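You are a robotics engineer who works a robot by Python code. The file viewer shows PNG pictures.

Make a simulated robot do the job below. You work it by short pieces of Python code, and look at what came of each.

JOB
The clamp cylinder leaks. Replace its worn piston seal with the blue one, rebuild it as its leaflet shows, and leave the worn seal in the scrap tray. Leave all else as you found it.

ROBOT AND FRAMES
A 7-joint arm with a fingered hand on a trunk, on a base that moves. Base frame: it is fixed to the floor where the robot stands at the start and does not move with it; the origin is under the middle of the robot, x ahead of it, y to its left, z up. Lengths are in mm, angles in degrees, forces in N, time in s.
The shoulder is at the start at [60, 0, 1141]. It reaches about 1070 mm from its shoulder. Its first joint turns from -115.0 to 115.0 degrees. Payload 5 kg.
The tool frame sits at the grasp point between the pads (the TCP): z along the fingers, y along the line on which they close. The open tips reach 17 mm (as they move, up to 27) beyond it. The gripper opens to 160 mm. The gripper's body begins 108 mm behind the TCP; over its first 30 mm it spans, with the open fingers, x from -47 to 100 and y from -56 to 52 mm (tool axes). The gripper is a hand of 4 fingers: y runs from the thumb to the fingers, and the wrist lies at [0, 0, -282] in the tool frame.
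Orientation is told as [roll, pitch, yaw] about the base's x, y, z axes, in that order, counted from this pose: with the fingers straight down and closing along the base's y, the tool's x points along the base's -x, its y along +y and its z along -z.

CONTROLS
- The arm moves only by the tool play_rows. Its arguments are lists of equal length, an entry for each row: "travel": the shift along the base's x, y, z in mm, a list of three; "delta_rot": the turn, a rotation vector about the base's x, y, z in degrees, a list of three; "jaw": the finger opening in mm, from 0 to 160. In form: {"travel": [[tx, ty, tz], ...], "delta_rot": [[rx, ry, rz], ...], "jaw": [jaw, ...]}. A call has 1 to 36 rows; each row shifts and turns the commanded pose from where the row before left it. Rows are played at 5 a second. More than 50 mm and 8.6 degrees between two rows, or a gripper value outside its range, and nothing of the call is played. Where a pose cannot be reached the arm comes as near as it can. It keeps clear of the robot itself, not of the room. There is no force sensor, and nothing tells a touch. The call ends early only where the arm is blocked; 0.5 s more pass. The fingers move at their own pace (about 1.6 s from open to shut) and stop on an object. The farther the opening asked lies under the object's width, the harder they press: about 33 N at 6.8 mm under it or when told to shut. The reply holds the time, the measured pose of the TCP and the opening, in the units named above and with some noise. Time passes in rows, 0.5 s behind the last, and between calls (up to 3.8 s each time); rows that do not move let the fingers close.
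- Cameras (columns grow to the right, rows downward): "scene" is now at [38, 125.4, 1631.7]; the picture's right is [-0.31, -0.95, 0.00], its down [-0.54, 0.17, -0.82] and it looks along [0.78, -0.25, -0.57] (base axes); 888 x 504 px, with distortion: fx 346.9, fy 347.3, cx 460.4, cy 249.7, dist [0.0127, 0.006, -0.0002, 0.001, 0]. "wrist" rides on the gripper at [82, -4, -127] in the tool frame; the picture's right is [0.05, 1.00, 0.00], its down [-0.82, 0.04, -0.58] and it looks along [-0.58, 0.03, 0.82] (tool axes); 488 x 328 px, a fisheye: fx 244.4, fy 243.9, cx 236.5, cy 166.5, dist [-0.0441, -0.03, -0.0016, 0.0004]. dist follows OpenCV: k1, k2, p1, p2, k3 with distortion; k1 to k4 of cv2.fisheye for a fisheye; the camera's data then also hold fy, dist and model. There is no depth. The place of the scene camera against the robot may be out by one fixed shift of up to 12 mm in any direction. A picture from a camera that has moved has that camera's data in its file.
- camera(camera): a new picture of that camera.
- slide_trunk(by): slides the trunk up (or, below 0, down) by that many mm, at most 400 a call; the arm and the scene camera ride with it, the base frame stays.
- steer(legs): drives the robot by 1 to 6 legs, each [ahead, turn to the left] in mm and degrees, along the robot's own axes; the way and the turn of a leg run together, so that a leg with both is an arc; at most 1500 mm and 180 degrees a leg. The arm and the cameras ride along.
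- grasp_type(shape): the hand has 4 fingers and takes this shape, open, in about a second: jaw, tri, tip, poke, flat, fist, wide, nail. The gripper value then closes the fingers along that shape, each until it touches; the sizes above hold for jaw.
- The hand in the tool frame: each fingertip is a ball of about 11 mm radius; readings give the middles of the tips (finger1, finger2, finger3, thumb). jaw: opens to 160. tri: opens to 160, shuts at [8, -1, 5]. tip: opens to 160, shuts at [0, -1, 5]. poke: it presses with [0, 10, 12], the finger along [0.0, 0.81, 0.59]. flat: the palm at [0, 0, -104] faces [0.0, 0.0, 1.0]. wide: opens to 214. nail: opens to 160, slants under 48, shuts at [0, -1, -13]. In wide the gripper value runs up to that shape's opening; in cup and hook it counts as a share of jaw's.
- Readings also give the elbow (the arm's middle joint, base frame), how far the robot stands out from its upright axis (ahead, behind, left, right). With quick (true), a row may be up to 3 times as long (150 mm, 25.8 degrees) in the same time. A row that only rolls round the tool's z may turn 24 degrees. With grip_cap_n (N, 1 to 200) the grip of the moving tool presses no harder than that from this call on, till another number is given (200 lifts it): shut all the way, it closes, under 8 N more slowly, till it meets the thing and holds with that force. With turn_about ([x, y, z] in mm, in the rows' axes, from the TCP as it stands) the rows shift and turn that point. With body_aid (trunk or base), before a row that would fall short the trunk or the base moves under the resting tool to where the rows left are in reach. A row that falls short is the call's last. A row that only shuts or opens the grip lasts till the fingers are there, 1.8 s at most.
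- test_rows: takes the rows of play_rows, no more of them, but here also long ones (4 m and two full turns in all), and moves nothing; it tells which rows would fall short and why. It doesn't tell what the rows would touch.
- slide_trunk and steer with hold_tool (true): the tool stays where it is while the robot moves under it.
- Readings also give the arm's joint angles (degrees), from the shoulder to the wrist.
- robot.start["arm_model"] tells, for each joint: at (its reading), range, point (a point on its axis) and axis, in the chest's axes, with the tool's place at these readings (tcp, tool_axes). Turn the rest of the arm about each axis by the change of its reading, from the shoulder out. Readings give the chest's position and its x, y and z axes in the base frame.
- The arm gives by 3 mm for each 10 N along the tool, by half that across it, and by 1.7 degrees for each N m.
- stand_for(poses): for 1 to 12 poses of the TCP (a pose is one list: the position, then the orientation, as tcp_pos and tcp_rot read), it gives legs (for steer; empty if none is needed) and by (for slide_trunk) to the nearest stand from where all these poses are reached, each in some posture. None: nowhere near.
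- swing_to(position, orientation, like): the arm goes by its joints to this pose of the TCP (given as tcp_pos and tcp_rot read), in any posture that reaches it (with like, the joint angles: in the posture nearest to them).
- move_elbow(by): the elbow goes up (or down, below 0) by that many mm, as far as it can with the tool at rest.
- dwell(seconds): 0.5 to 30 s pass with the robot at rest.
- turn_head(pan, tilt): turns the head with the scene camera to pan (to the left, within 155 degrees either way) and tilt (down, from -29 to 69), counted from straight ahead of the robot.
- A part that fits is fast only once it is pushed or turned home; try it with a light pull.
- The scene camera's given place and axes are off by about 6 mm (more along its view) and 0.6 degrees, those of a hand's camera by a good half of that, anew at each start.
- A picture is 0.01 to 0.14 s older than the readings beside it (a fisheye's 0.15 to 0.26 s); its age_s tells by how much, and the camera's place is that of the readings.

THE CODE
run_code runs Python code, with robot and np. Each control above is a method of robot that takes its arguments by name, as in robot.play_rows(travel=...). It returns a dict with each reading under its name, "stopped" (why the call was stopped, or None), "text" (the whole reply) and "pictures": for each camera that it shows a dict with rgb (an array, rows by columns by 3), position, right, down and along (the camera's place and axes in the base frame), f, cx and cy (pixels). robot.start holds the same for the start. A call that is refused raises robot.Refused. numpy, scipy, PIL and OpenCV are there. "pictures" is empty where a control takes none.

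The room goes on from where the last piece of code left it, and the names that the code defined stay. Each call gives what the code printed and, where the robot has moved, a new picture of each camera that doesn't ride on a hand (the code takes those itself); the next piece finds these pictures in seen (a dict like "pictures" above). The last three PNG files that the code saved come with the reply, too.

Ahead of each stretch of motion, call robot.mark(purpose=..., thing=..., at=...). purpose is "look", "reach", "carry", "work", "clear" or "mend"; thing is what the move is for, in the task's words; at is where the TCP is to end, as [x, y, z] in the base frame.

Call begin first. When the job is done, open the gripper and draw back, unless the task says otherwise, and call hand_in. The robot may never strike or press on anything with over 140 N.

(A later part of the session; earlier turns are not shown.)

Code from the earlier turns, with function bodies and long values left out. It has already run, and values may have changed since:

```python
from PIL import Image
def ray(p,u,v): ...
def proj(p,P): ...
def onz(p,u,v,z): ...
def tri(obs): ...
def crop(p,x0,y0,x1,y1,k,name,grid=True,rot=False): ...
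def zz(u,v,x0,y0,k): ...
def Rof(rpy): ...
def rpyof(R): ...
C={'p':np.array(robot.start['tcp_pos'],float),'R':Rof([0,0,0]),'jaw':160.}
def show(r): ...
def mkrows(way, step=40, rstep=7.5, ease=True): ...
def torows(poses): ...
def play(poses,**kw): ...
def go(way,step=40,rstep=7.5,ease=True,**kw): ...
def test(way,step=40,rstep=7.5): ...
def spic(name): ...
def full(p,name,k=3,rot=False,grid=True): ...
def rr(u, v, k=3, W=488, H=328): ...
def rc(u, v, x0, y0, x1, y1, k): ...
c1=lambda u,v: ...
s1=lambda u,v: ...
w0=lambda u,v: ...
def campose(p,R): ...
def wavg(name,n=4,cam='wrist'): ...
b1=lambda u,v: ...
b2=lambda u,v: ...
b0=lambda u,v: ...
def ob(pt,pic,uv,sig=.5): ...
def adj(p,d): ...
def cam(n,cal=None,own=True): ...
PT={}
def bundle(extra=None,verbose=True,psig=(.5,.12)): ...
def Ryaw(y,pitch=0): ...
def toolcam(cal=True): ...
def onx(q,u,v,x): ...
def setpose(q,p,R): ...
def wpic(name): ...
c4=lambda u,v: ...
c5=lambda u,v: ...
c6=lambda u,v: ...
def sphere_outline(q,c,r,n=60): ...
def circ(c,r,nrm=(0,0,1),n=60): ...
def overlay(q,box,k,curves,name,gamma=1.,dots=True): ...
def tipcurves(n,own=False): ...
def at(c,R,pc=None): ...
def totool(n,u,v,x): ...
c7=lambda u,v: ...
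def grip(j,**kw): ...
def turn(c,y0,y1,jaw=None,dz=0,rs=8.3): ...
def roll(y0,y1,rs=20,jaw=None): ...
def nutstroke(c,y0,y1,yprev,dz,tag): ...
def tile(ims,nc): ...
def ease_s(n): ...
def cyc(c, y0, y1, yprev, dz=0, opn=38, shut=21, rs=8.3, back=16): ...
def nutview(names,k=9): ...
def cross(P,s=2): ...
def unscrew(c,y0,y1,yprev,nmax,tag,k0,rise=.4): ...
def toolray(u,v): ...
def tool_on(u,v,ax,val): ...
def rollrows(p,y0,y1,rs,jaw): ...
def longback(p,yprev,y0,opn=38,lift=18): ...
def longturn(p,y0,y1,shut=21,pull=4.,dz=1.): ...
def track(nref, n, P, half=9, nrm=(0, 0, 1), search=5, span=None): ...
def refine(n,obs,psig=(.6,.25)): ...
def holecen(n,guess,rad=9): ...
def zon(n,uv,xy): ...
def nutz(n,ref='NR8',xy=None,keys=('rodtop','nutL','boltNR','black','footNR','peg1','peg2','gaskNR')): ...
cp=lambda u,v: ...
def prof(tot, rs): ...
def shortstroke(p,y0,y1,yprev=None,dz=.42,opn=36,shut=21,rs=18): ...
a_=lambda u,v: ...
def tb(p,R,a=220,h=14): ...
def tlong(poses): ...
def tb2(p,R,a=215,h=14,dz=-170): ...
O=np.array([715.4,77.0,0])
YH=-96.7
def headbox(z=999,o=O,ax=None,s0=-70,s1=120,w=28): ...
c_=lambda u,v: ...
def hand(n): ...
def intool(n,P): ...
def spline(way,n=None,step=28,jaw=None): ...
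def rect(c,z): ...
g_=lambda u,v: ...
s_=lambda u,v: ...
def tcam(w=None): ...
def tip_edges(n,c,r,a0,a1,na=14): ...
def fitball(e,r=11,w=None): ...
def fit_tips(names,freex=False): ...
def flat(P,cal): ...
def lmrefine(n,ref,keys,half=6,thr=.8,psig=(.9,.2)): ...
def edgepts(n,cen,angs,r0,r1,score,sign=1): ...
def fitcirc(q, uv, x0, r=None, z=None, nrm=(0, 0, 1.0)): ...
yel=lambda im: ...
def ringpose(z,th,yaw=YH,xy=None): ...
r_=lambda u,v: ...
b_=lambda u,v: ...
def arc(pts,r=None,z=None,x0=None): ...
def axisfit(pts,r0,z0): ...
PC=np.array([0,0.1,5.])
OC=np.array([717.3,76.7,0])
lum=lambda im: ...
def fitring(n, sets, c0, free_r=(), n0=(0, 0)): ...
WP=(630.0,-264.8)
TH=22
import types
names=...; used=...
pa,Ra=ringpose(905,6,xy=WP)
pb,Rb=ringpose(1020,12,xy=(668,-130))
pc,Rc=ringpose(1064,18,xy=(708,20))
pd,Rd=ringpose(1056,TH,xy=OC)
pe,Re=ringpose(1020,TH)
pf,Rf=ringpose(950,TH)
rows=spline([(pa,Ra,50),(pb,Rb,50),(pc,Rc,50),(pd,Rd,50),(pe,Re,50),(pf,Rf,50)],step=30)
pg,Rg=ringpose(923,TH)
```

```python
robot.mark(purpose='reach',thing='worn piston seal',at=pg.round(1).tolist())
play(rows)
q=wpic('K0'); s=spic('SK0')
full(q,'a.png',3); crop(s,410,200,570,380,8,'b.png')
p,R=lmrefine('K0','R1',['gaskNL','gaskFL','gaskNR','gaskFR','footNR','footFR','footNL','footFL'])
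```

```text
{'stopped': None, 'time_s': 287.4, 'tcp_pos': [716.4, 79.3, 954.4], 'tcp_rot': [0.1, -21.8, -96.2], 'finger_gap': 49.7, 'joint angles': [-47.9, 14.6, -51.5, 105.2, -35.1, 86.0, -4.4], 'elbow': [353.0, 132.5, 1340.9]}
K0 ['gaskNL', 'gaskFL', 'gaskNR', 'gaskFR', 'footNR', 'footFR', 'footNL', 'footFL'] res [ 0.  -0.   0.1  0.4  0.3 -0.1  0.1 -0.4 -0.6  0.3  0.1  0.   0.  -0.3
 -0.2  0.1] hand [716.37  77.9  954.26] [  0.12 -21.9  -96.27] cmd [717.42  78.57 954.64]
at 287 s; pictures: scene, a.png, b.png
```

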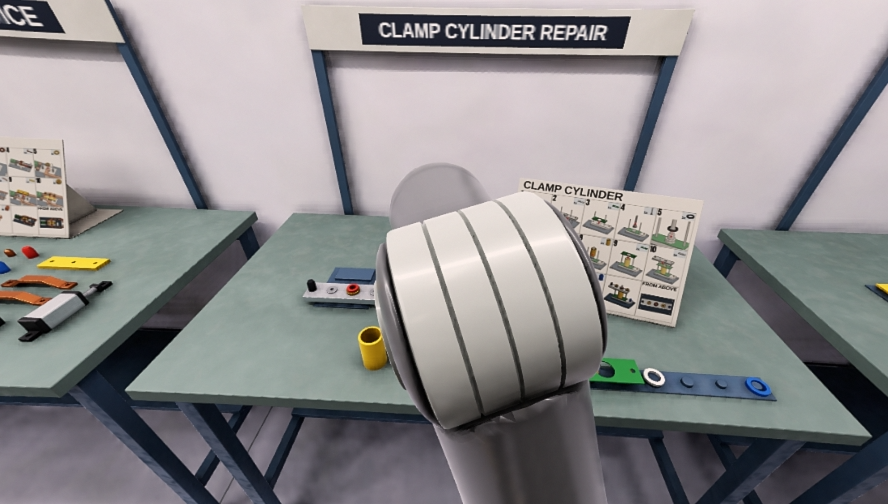

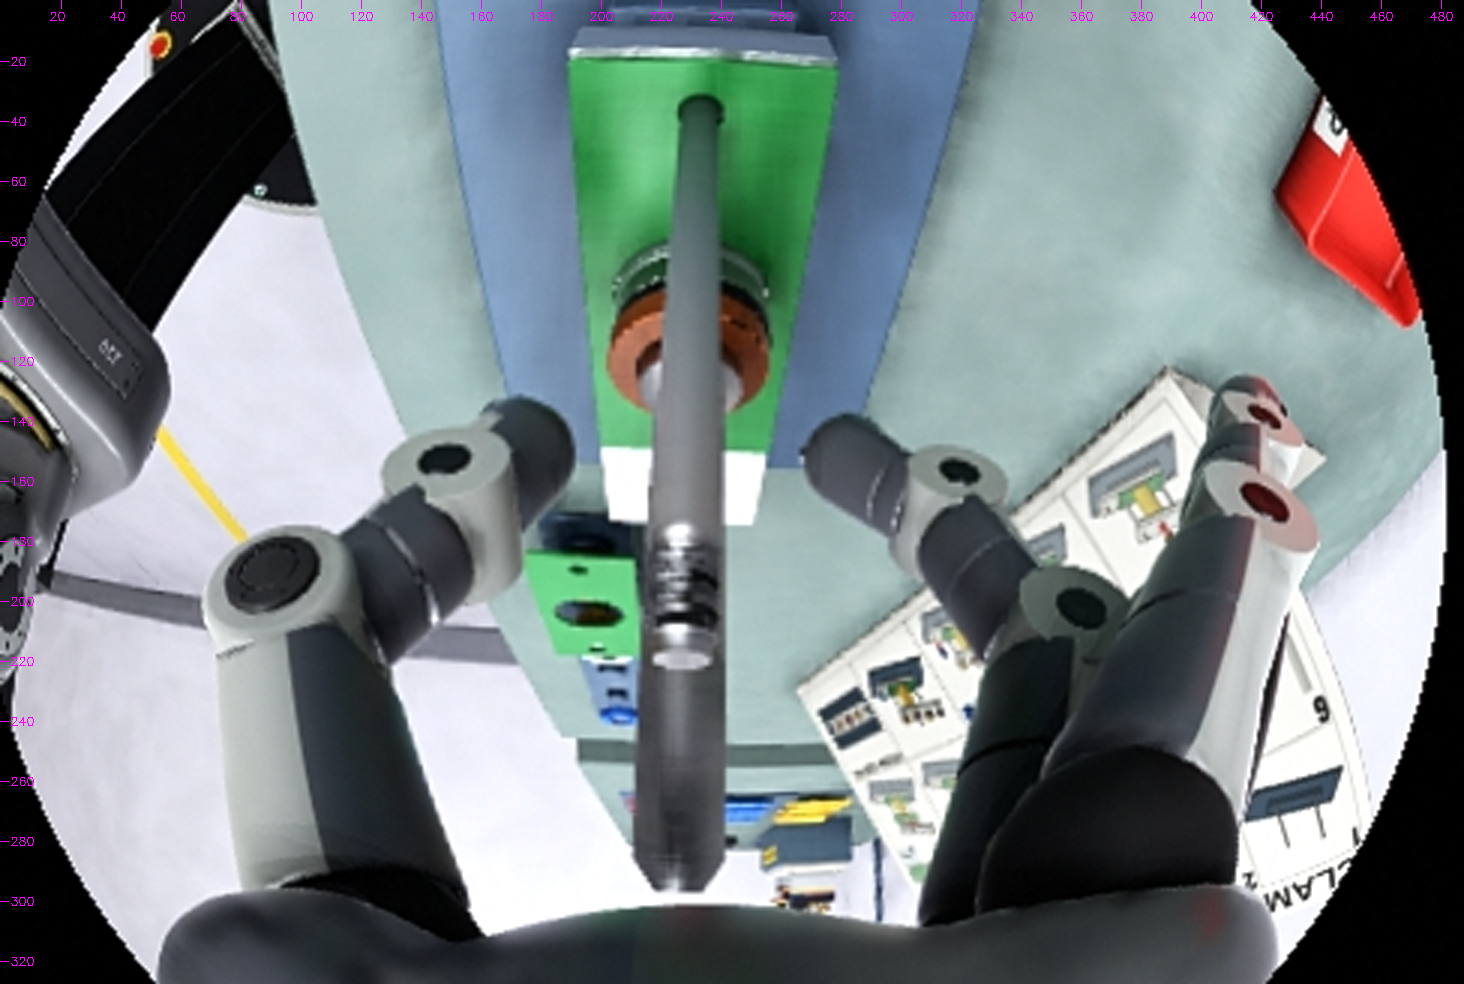

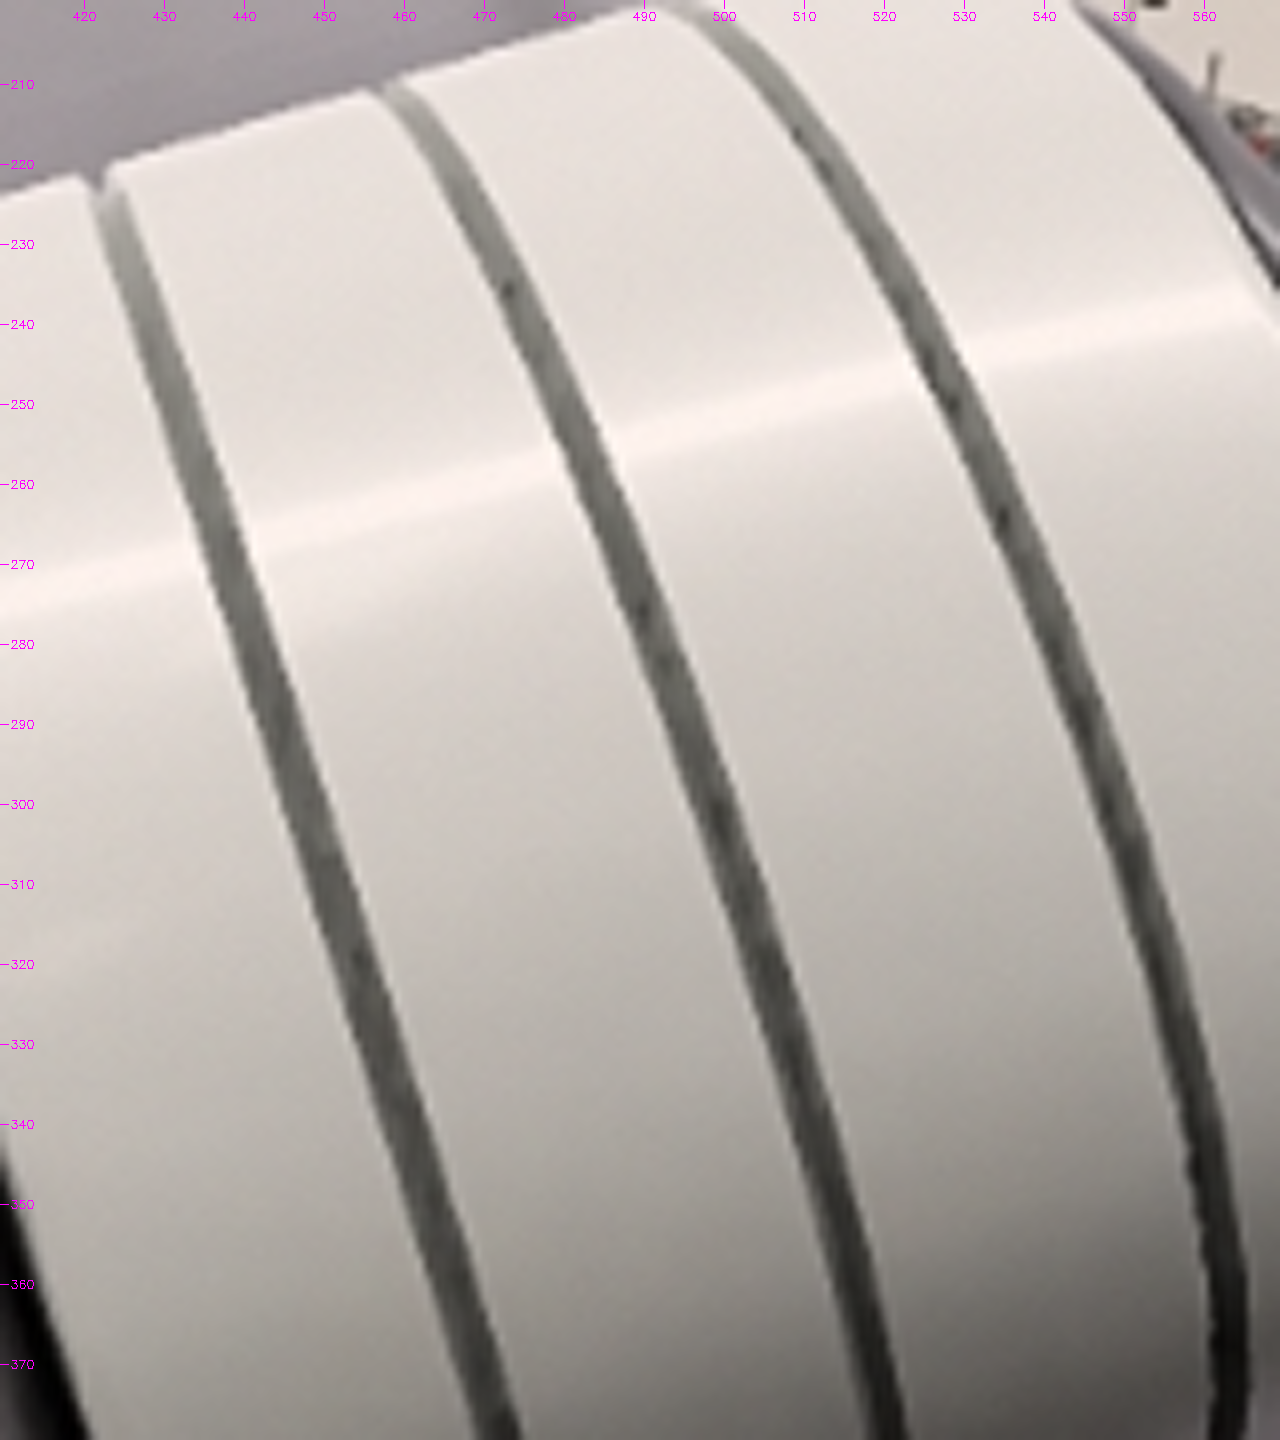

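```python
for xx in (60,40,20,0,-20,-45): print(xx,tool_on(230,301.5,0,xx).round(1))
for dz in (0,-27):
    print(dz,[ (k,intool('K0',PT[k]-[0,0,dz]).round(1).tolist()) for k in ('rodtop','tieL','tieR')])
print('white grasp',[ (k,intool('R2',PT[k]).round(1).tolist()) for k in ('rodtop','tieL','tieR')])
q=cam('K0')
Oz=lambda z: np.array([O[0],O[1],z])
im=overlay(q,(190,70,270,150),12,[circ(Oz(925),19),circ(Oz(916),19),circ(Oz(912.5),19)],'a.png')
```

```text
60 [  60.    -0.  -119.1]
40 [  40.     0.5 -110.9]
20 [  20.     1.1 -102.8]
0 [  0.    1.6 -94.6]
-20 [-20.    2.1 -86.5]
-45 [-45.    2.8 -76.3]
0 [('rodtop', [-32.1, -0.7, -78.1]), ('tieL', [27.1, -0.3, -77.6]), ('tieR', [-74.8, -0.1, -36.6])]
-27 [('rodtop', [-42.2, -0.6, -103.2]), ('tieL', [17.0, -0.3, -102.6]), ('tieR', [-84.8, -0.1, -61.7])]
white grasp [('rodtop', [-17.5, -0.6, -101.6]), ('tieL', [40.3, -0.5, -89.0]), ('tieR', [-67.7, 0.1, -69.7])]
at 287 s; pictures: a.png
```

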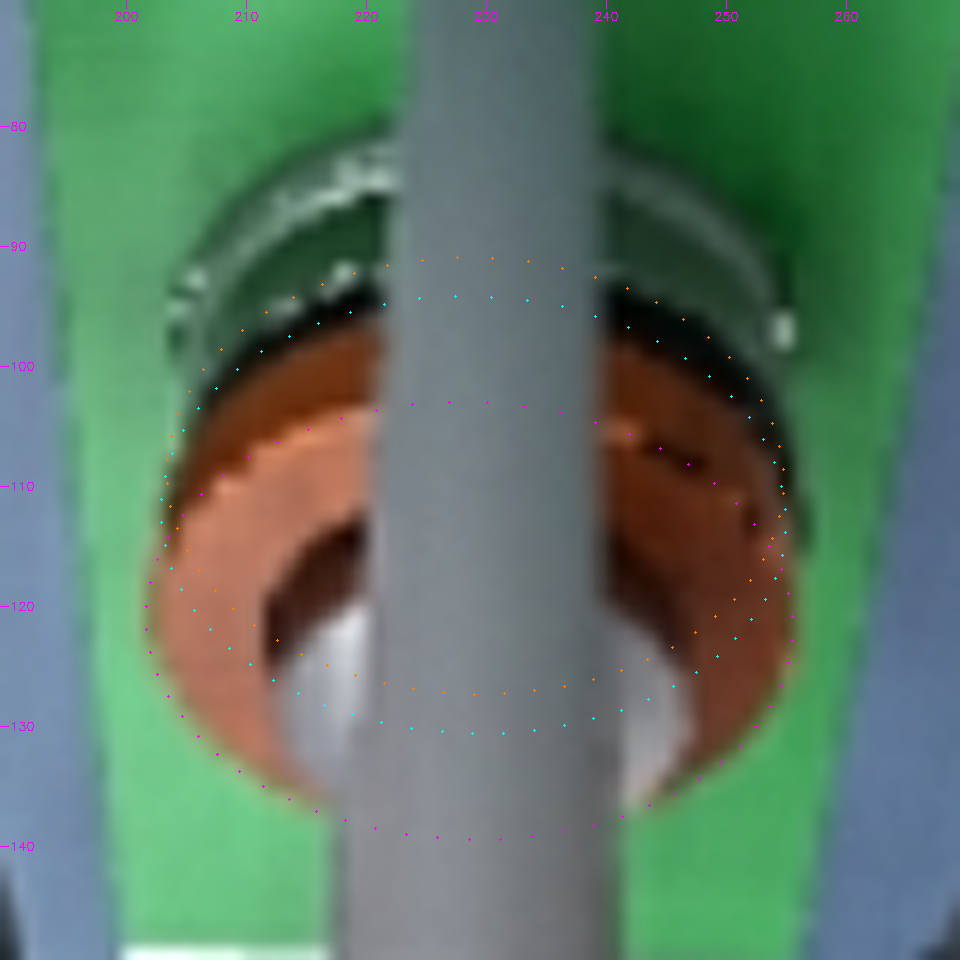

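```python
pg,Rg=ringpose(923.6,TH)
rows=[(ringpose(z,TH)[0],Rg,50) for z in (941,932,926.5,923.6,923.6)]
play(rows)
q=wpic('K1')
grip(28,grip_cap_n=6)
q=wpic('K2'); print(q['tips'])
ims=[overlay(cam(n),(170,90,290,200),7,[circ(Oz(925),19),circ(Oz(917),19)],None) for n in ('K1','K2')]
Image.fromarray(tile(ims,2)).save('a.png'); full(q,'b.png',3)
```

```text
{'stopped': None, 'time_s': 288.4, 'tcp_pos': [715.4, 79.3, 928.3], 'tcp_rot': [0.0, -22.0, -96.2], 'finger_gap': 49.7, 'joint angles': [-46.9, 16.2, -50.7, 107.7, -32.4, 81.4, -2.4], 'elbow': [361.1, 142.1, 1336.0]}
{'stopped': None, 'time_s': 289.9, 'tcp_pos': [715.5, 79.4, 928.5], 'tcp_rot': [0.1, -21.9, -96.3], 'finger_gap': 36.8, 'joint angles': [-47.0, 16.1, -50.7, 107.7, -32.4, 81.4, -2.4], 'elbow': [361.1, 142.1, 1336.0]}
[[29.6, 113.1, -4.5], [-0.5, 27.0, 6.8], [-29.5, 112.9, -6.4], [0.4, -30.4, 3.5]]
at 290 s; pictures: scene, a.png, b.png
```

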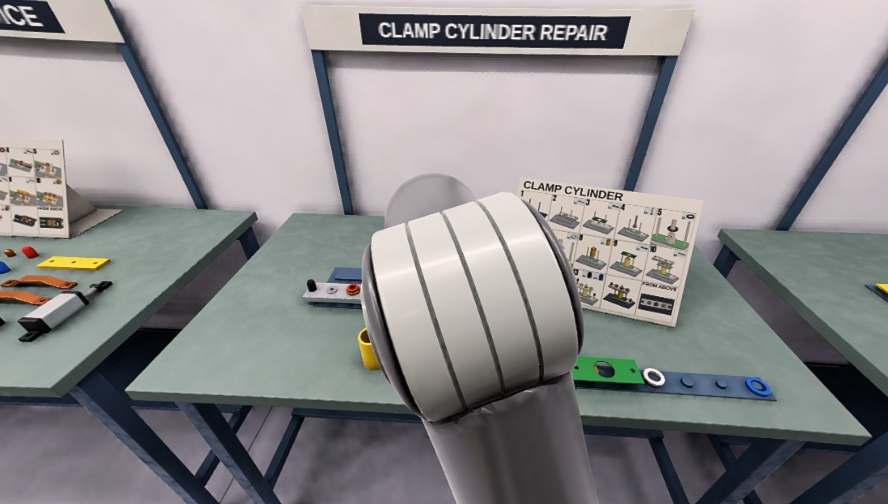

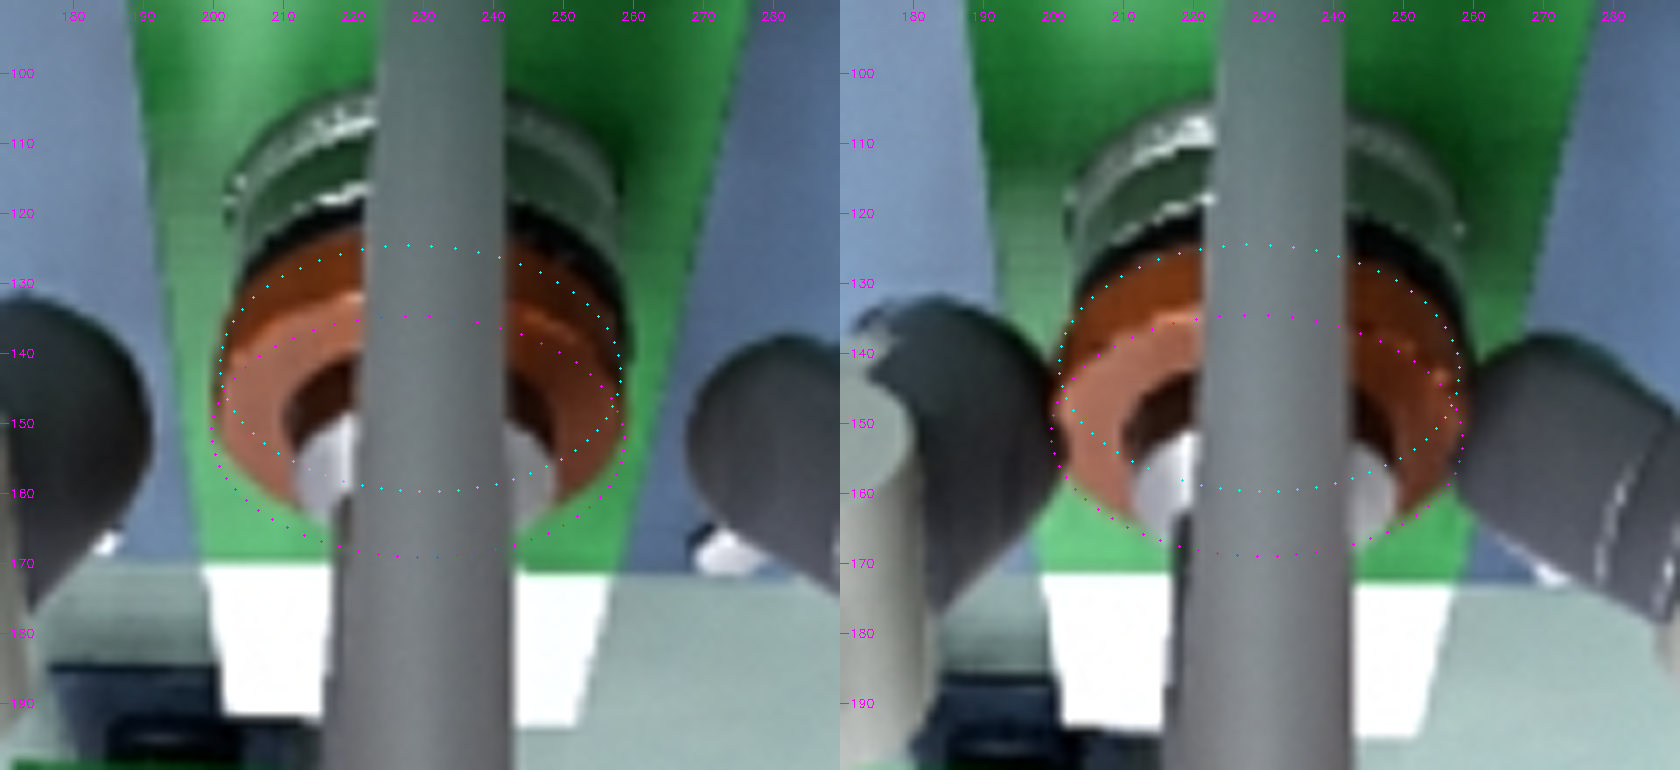

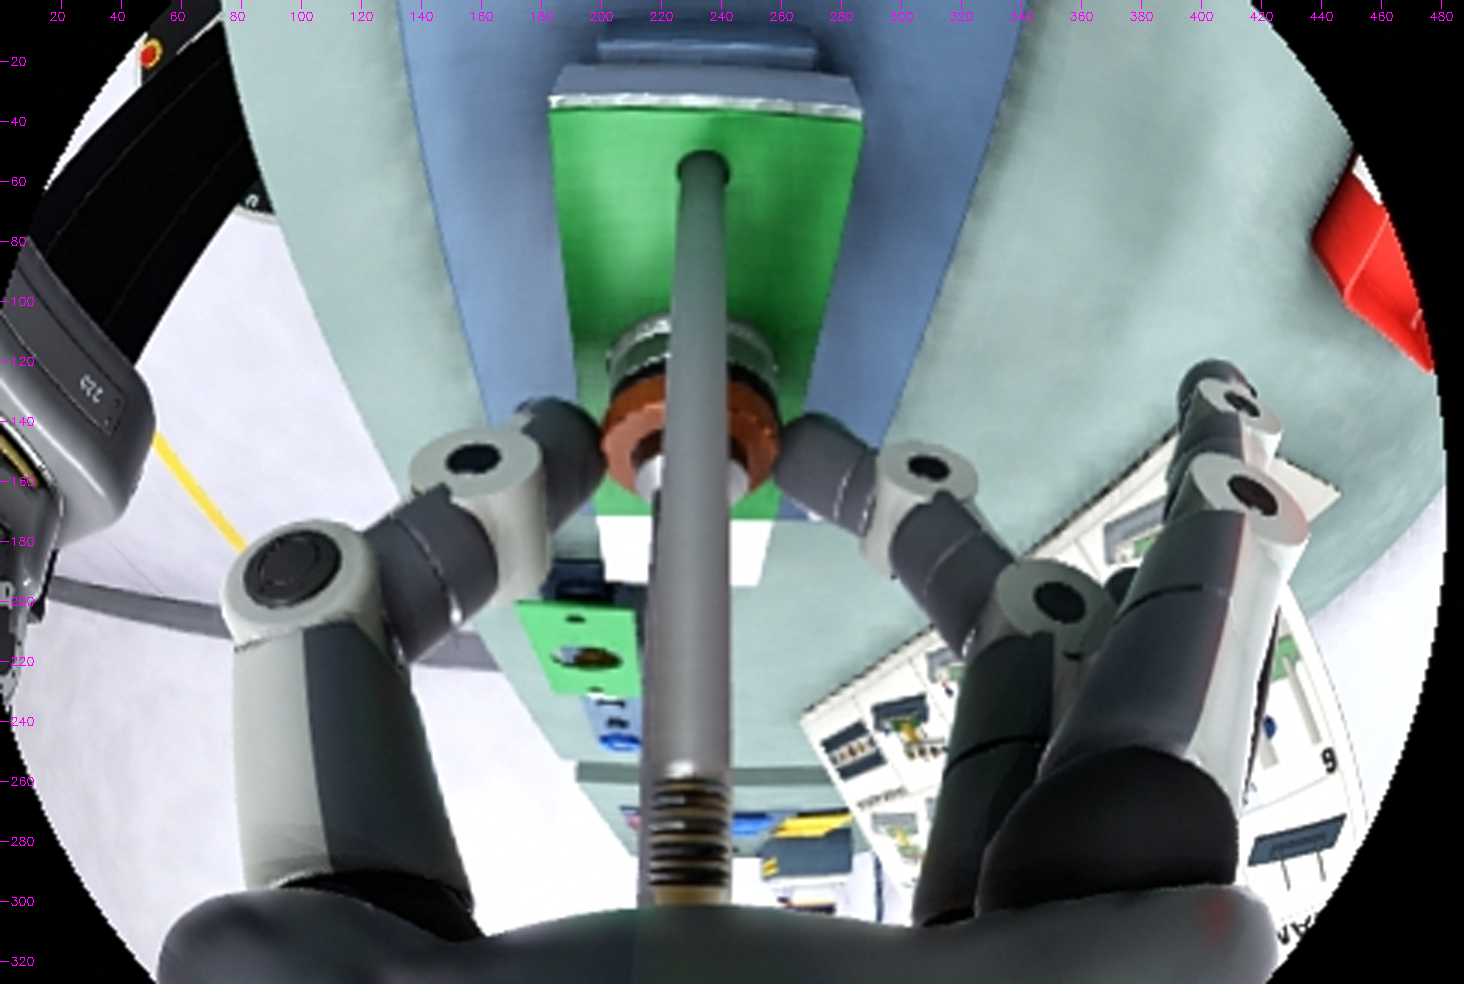

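```python
robot.mark(purpose='work',thing='worn piston seal',at=ringpose(1062,TH)[0].round(1).tolist())
rows=[(ringpose(z,TH)[0],Rg,28) for z in (923.6,923.6,925,927.5,931,936,942,942)]
play(rows)
q=wpic('K3'); print(q['tips'])
ims=[overlay(cam(n),(170,70,290,200),7,[circ(Oz(925),19),circ(Oz(917),19)],None) for n in ('K2','K3')]
Image.fromarray(tile(ims,2)).save('a.png')
```

```text
{'stopped': None, 'time_s': 291.8, 'tcp_pos': [715.1, 78.3, 947.5], 'tcp_rot': [0.1, -21.9, -96.2], 'finger_gap': 36.5, 'joint angles': [-49.1, 15.2, -53.0, 106.1, -33.8, 84.5, -4.2], 'elbow': [357.6, 137.4, 1341.4]}
[[29.9, 97.5, 3.7], [-0.5, 27.0, 6.8], [-29.9, 98.0, 3.7], [0.4, -30.4, 3.5]]
at 292 s; pictures: scene, a.png
```

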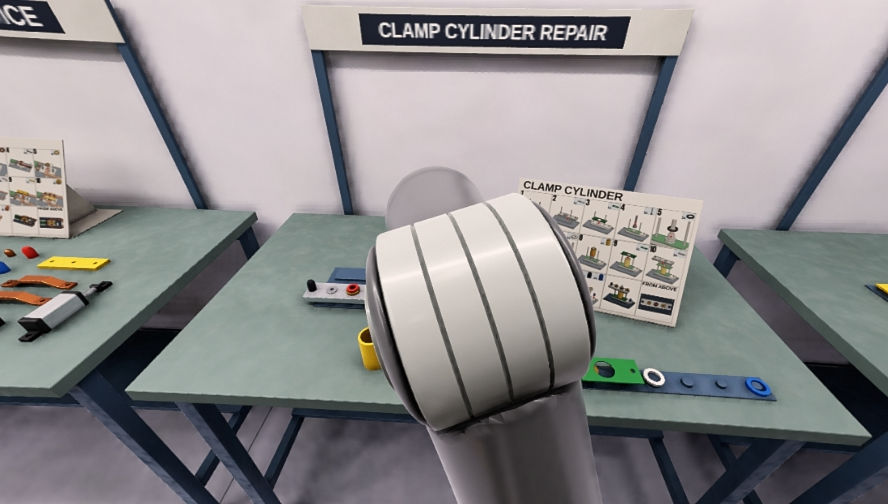

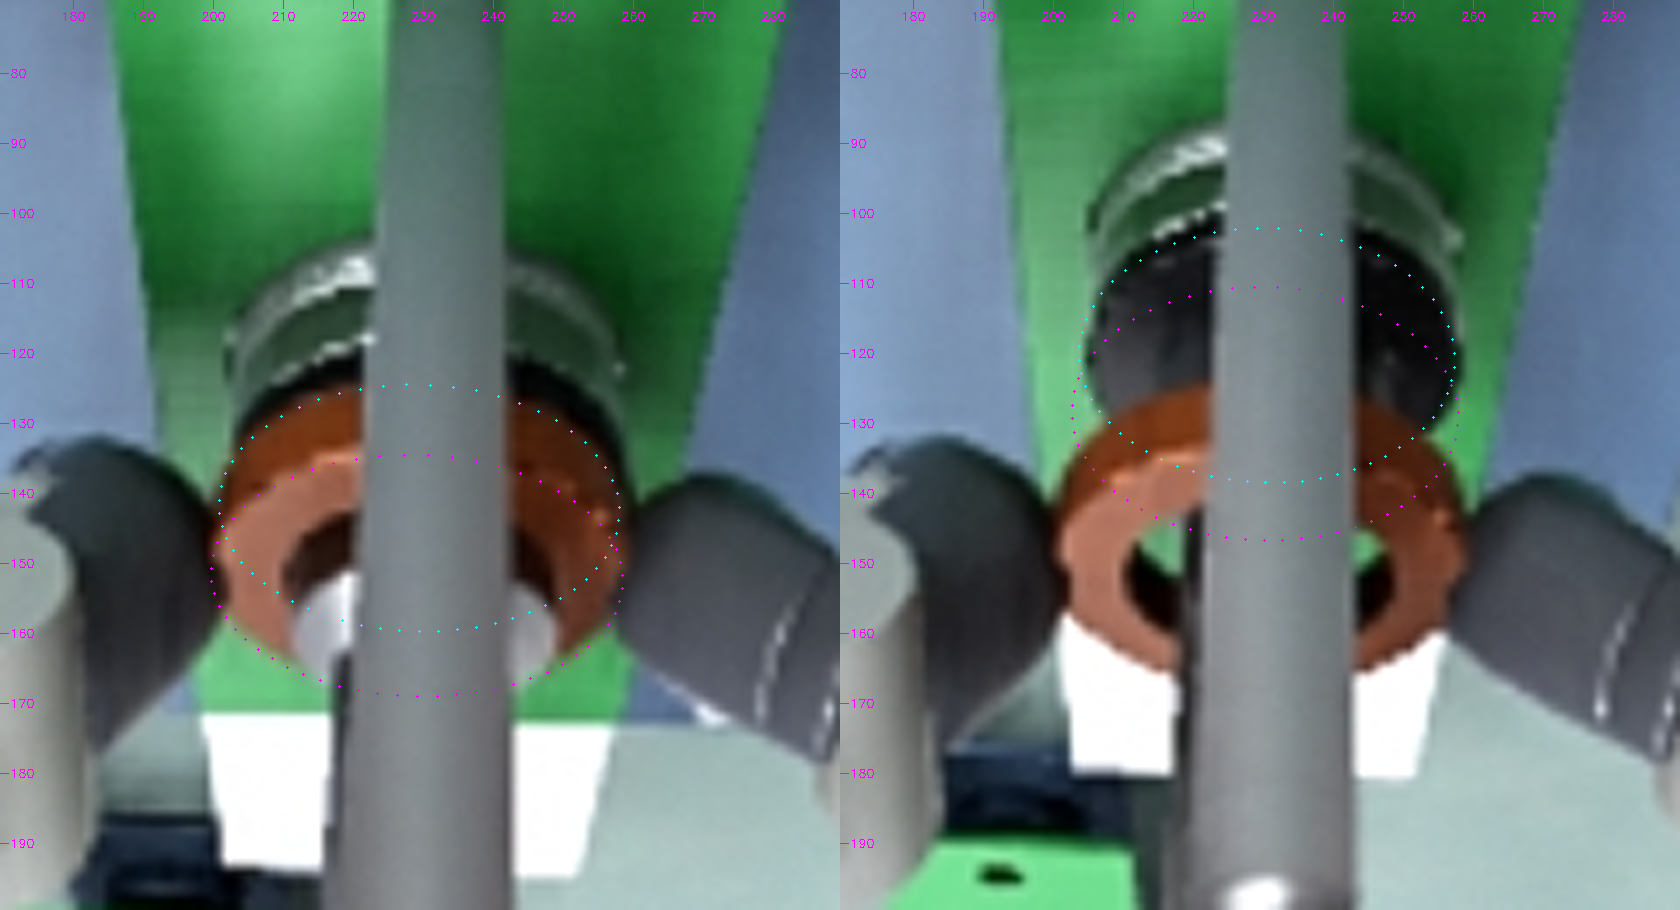

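```python
print([ (j['range']) for j in robot.start['arm_model']['joints']] if 'joints' in robot.start['arm_model'] else robot.start['arm_model'])
def tst(poses,show_=False):
    t=robot.test_rows(**torows(poses))['text']; return t if show_ else t.split('\n')[0][:200]
up=ringpose(1060,TH)
for xy in ((985,165),(1000,165)):
  for yaw,th in ((-96.7,10),(-50,10),(-10,10),(-10,15),(-10,22),(-30,18)):
    a=ringpose(1000,th,yaw,xy); b=ringpose(872,th,yaw,xy)
    print(xy,yaw,th,tst([(up[0],up[1],28),(a[0],a[1],28),(b[0],b[1],28)]))
```

```text
{'at': [-10.97, 12.47, 21.31, 102.57, -26.87, 77.76, -78.14], 'range': [[-112.0, 112.0], [-18.0, 155.0], [-147.0, 147.0], [2.0, 147.0], [-164.0, 164.0], [-164.0, 164.0], [-172.0, 172.0]], 'point': [[60.0, -0.1, -99.9], [60.0, -0.1, 0.1], [84.6, 4.6, 113.4], [174.5, 36.7, 369.9], [285.2, 106.7, 354.4], [487.8, 242.6, 245.2], [487.8, 242.7, 175.2]], 'axis': [[0.0, 0.0001, -1.0], [-0.1903, 0.9817, 0.0001], [0.212, 0.041, 0.9764], [-0.5257, 0.847, 0.0786], [0.758, 0.5083, -0.4087], [-0.1781, 0.8477, -0.4996], [0.0001, 0.0007, -1.0]], 'slides': [False, False, False, False, False, False, False], 'tcp': [487.8, 242.8, -36.6], 'tool_axes': [[-1.0, -0.0001, -0.0001], [-0.0001, 1.0, 0.0007], [0.0001, 0.0007, -1.0]]}
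(985, 165) -96.7 10 would fall short: row 2 (row 2: the arm is stretched; short by 21.0 mm and 1.0 degrees; another posture of the arm reaches the last pose; with body_aid the robot looks for a place from which the rows 
(985, 165) -50 10 every row is in reach
(985, 165) -10 10 every row is in reach
(985, 165) -10 15 every row is in reach
(985, 165) -10 22 every row is in reach
(985, 165) -30 18 every row is in reach
(1000, 165) -96.7 10 would fall short: row 2, 3 (row 2: the arm is stretched; short by 39.0 mm and 2.0 degrees; another posture of the arm reaches the last pose; with body_aid the robot looks for a place from which the ro
(1000, 165) -50 10 every row is in reach
(1000, 165) -10 10 every row is in reach
(1000, 165) -10 15 every row is in reach
(1000, 165) -10 22 every row is in reach
(1000, 165) -30 18 every row is in reach
at 292 s; pictures: scene
```

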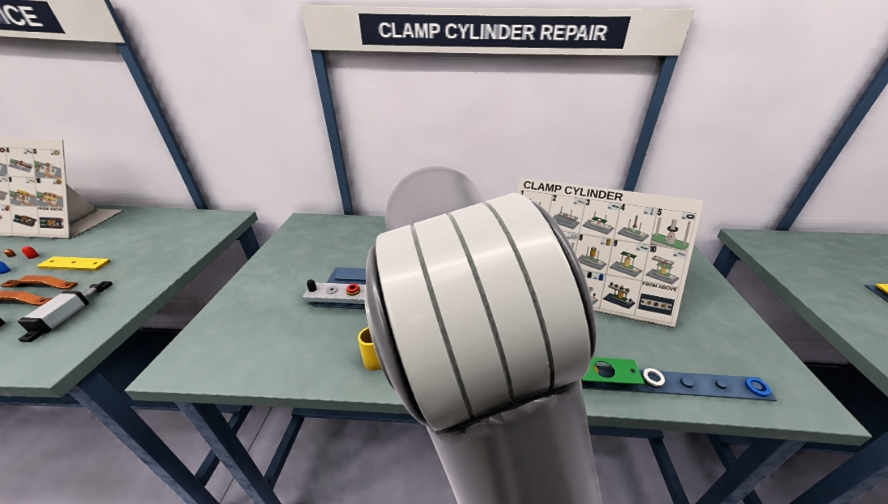

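```python
TP=(998,174); TY=-13
pt,Rt=ringpose(871,14,TY,TP)
robot.mark(purpose='carry',thing='worn piston seal',at=pt.round(1).tolist())
w=[(*ringpose(1000,TH),28),(*ringpose(1048,TH),28),(*ringpose(1066,TH,-94,(735,82)),28),(*ringpose(1040,20,-55,(860,130)),28),(*ringpose(965,15,-18,(980,170)),28),(*ringpose(915,14,TY,TP),28)]
rows=spline(w,step=28); rows.append(rows[-1])
print(len(rows),[ (r[0]+r[1]@PC).round(0).tolist() for r in rows])
t=tst(rows+[(pt,Rt,28)],True); print(t)
if t.startswith('every'):
    play(rows); q=wpic('K4'); print(q['tips']); full(q,'a.png',3)
```

```text
22 [[717.0, 77.0, 949.0], [717.0, 77.0, 963.0], [717.0, 77.0, 986.0], [717.0, 77.0, 1013.0], [717.0, 77.0, 1040.0], [728.0, 80.0, 1063.0], [749.0, 87.0, 1065.0], [771.0, 95.0, 1063.0], [793.0, 104.0, 1059.0], [815.0, 113.0, 1053.0], [838.0, 122.0, 1047.0], [860.0, 130.0, 1040.0], [884.0, 138.0, 1032.0], [909.0, 147.0, 1020.0], [933.0, 155.0, 1007.0], [955.0, 163.0, 991.0], [973.0, 168.0, 974.0], [986.0, 171.0, 954.0], [993.0, 173.0, 935.0], [997.0, 174.0, 921.0], [998.0, 174.0, 915.0], [998.0, 174.0, 915.0]]
every row is in reach
fingertips at the last pose, as now bent (base frame): [[990.0, 276.0, 865.0], [1003.0, 200.0, 870.0], [1046.0, 263.0, 880.0], [990.0, 145.0, 872.0]]
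{'stopped': None, 'time_s': 296.4, 'tcp_pos': [996.3, 174.5, 920.6], 'tcp_rot': [0.2, -14.1, -12.7], 'finger_gap': 36.4, 'joint angles': [-11.4, 42.4, -24.0, 61.9, -9.6, 77.0, -93.7], 'elbow': [534.8, 150.5, 1232.2]}
[[29.9, 97.5, 3.7], [-0.5, 27.0, 6.8], [-29.9, 98.0, 3.7], [0.4, -30.4, 3.5]]
at 296 s; pictures: scene, a.png
```

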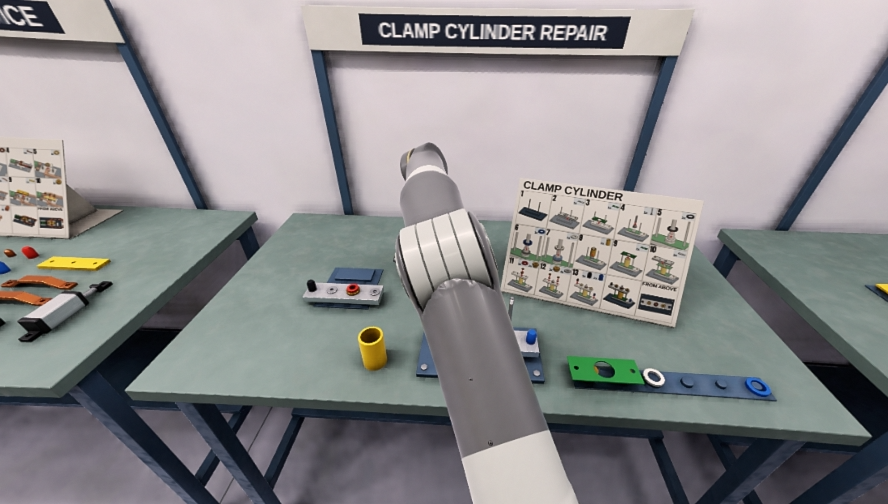

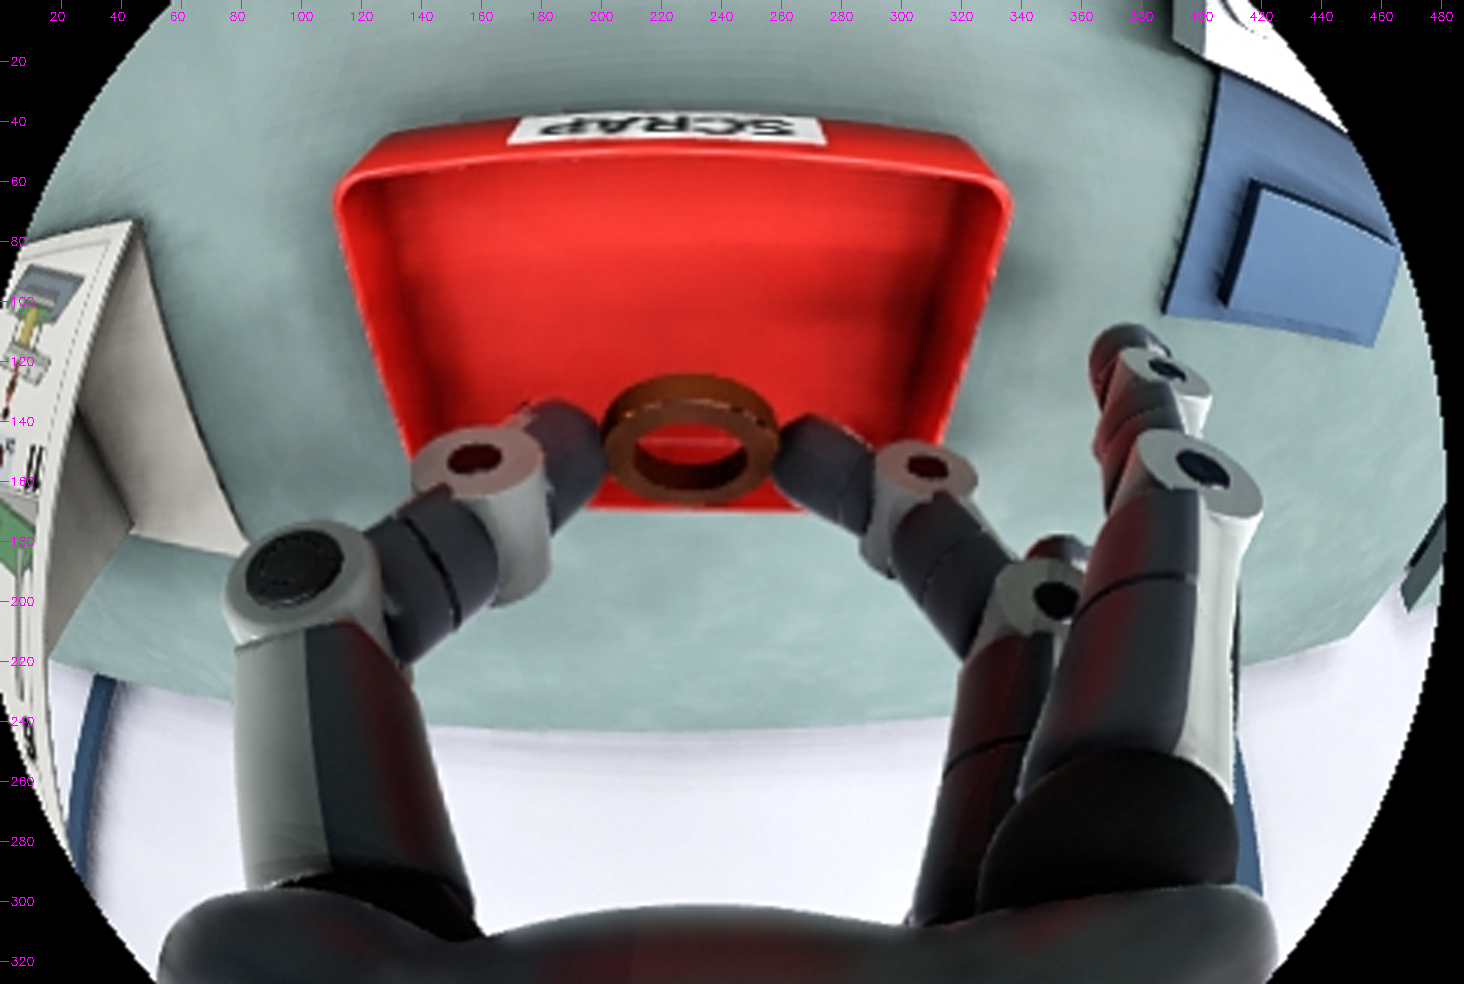

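```python
q=cam('K4')
for z in (878,883):
    print(z,[ intool('K4',onz(q,u,v,z)+[0,0,44]).round(0).tolist() for u,v in ((111,68),(133,145),(336,68),(315,145),(230,49),(230,170))])
print('thumb joint',tool_on(157,153,0,11).round(0),tool_on(98,190,0,14).round(0),'f2 joint',tool_on(308,155,0,10).round(0),tool_on(351,199,0,11).round(0),'f1',tool_on(388,123,0,40).round(0),tool_on(400,156,0,41).round(0))
print('floor edge',[onz(q,230,146.5,z).round(0) for z in (852,855)], 'rim far',[onz(q,230,170,z).round(0) for z in (875,878,883)],'near bottom',onz(q,230,37,850.3).round(0),'near rim',[onz(q,230,49,z).round(0) for z in (875,878,883)])
```

```text
878 [[42.0, -87.0, -12.0], [-34.0, -87.0, 7.0], [47.0, 71.0, -13.0], [-27.0, 75.0, 6.0], [52.0, -2.0, -15.0], [-64.0, 2.0, 15.0]]
883 [[43.0, -84.0, -18.0], [-31.0, -84.0, 1.0], [48.0, 69.0, -18.0], [-24.0, 73.0, -0.0], [53.0, -2.0, -20.0], [-59.0, 2.0, 8.0]]
thumb joint [ 11. -41. -16.] [ 14. -61. -54.] f2 joint [ 10.  47. -11.] [ 11.  60. -51.] f1 [ 40.  92. -18.] [ 41.  73. -57.]
floor edge [array([1055.,  163.,  852.]), array([1053.,  163.,  855.])] rim far [array([1065.,  161.,  875.]), array([1061.,  162.,  878.]), array([1055.,  163.,  883.])] near bottom [944. 184. 850.] near rim [array([944., 184., 875.]), array([943., 184., 878.]), array([941., 185., 883.])]
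at 296 s; pictures: none, as the robot has not moved
```

```python
rows=[(ringpose(z,14,TY,TP)[0],Rt,28) for z in (903,888,877,871,871)]
play(rows)
robot.mark(purpose='clear',thing='worn piston seal',at=ringpose(930,14,TY,TP)[0].round(1).tolist())
grip(45)
q=wpic('K5'); print(q['tips']); full(q,'a.png',3)
```

```text
{'stopped': None, 'time_s': 297.6, 'tcp_pos': [996.1, 172.9, 876.5], 'tcp_rot': [0.2, -14.0, -12.8], 'finger_gap': 36.4, 'joint angles': [-11.3, 43.5, -22.9, 66.4, -7.3, 70.0, -91.3], 'elbow': [547.2, 150.9, 1226.6]}
{'stopped': None, 'time_s': 298.9, 'tcp_pos': [996.0, 172.7, 876.9], 'tcp_rot': [0.3, -14.0, -12.8], 'finger_gap': 45.7, 'joint angles': [-11.3, 43.5, -22.9, 66.4, -7.3, 70.0, -91.3], 'elbow': [547.2, 150.9, 1226.6]}
[[29.7, 119.2, -9.9], [-0.4, 32.3, 5.3], [-30.0, 117.9, -9.2], [-0.1, -35.1, 4.4]]
at 299 s; pictures: scene, a.png
```

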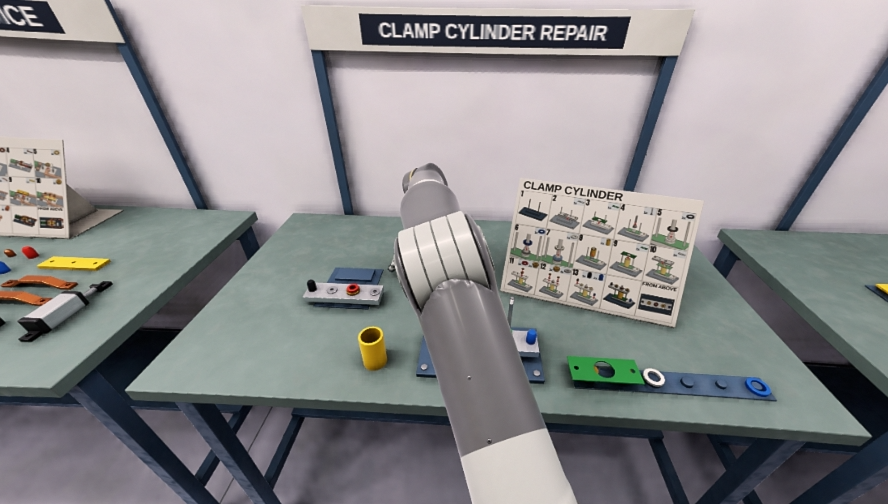

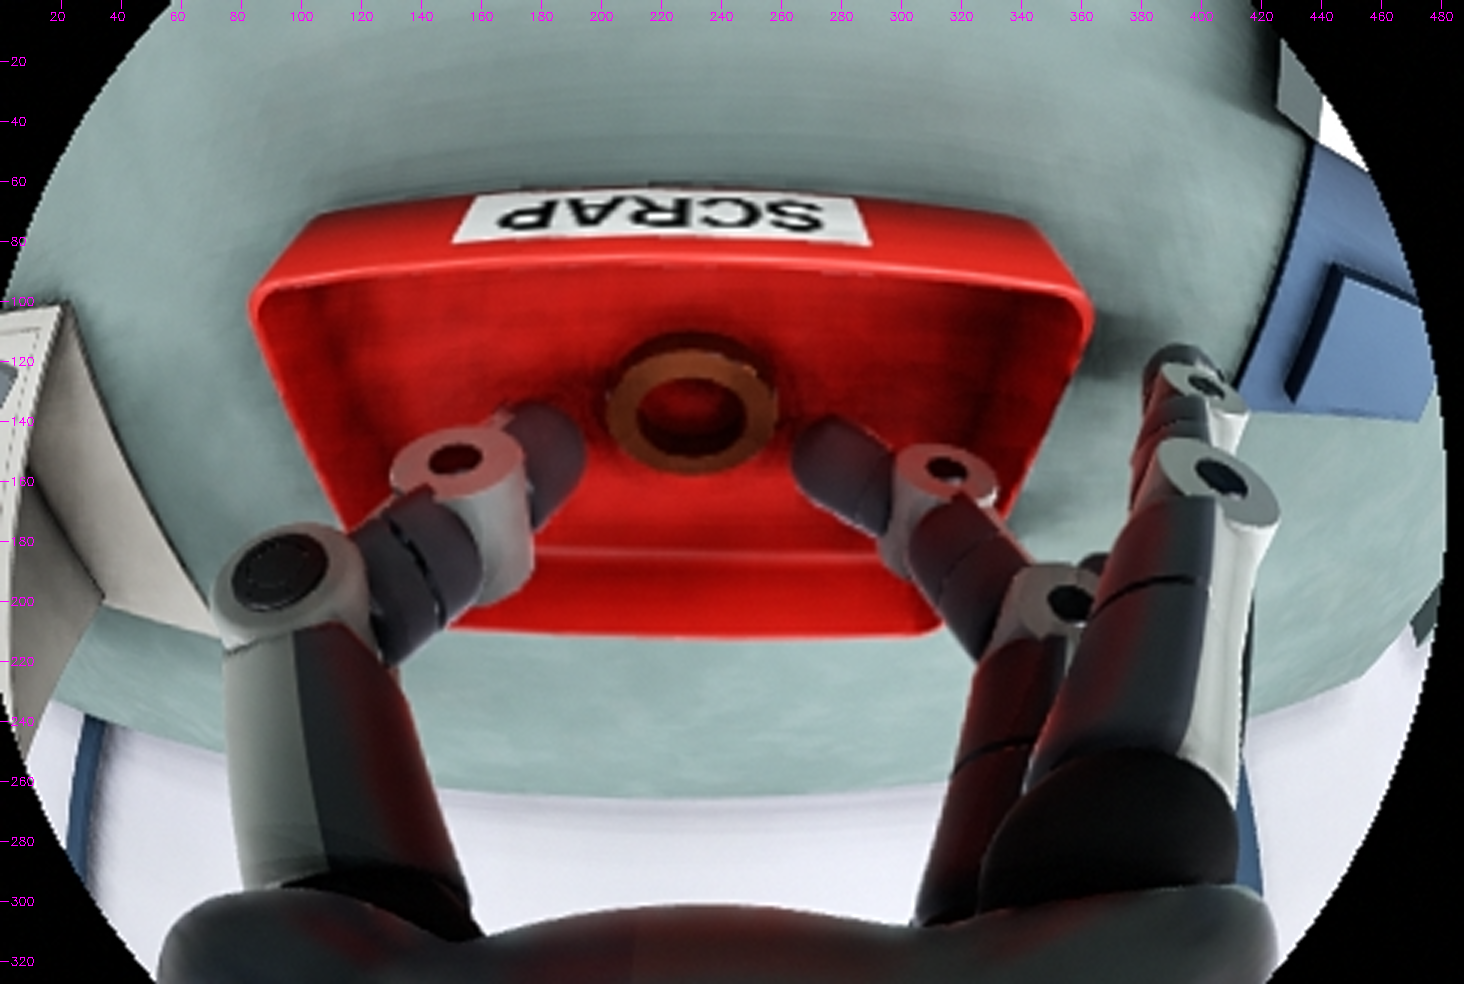

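```python
SP=(606.8,-460.0)
ps,Rs_=ringpose(864,11,xy=SP)
w=[(*ringpose(925,14,TY,TP),45),(*ringpose(1010,13,-30,(920,140)),46),(*ringpose(1068,12,-65,(775,50)),48),(*ringpose(1060,11,-88,(690,-90)),48),(*ringpose(995,11,YH,(635,-310)),48),(*ringpose(930,11,YH,(609,-445)),48),(*ringpose(895,11,YH,SP),48)]
rows=spline(w,step=40); rows.append(rows[-1])
print(len(rows),[ (r[0]+r[1]@PC).round(0).tolist() for r in rows])
t=tst(rows+[(ps,Rs_,48)],True); print(t)
if t.startswith('every'):
    robot.mark(purpose='reach',thing='blue seal',at=ps.round(1).tolist())
    play(rows); q=wpic('E0'); print(q['tips']); full(q,'a.png',3)
```

```text
28 [[998.0, 174.0, 882.0], [998.0, 174.0, 904.0], [997.0, 173.0, 935.0], [976.0, 165.0, 967.0], [943.0, 151.0, 995.0], [913.0, 136.0, 1015.0], [883.0, 121.0, 1032.0], [851.0, 105.0, 1047.0], [820.0, 86.0, 1059.0], [791.0, 65.0, 1067.0], [766.0, 41.0, 1068.0], [742.0, 10.0, 1067.0], [720.0, -25.0, 1065.0], [701.0, -63.0, 1062.0], [687.0, -99.0, 1059.0], [675.0, -135.0, 1053.0], [665.0, -172.0, 1044.0], [656.0, -210.0, 1032.0], [648.0, -247.0, 1018.0], [640.0, -285.0, 1005.0], [633.0, -321.0, 991.0], [625.0, -361.0, 977.0], [617.0, -400.0, 962.0], [611.0, -432.0, 942.0], [608.0, -450.0, 923.0], [607.0, -457.0, 904.0], [607.0, -460.0, 895.0], [607.0, -460.0, 895.0]]
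every row is in reach
fingertips at the last pose, as now bent (base frame): [[728.0, -441.0, 873.0], [638.0, -464.0, 863.0], [720.0, -499.0, 884.0], [571.0, -456.0, 865.0]]
{'stopped': None, 'time_s': 304.8, 'tcp_pos': [605.6, -459.5, 901.6], 'tcp_rot': [0.3, -11.0, -96.1], 'finger_gap': 48.7, 'joint angles': [28.2, 33.0, -54.2, 92.2, 4.5, 69.7, -85.2], 'elbow': [488.0, -46.4, 1283.6]}
[[30.0, 124.0, -14.1], [0.6, 34.1, 5.8], [-30.2, 125.1, -15.5], [0.3, -37.6, 4.7]]
at 305 s; pictures: scene, a.png
```

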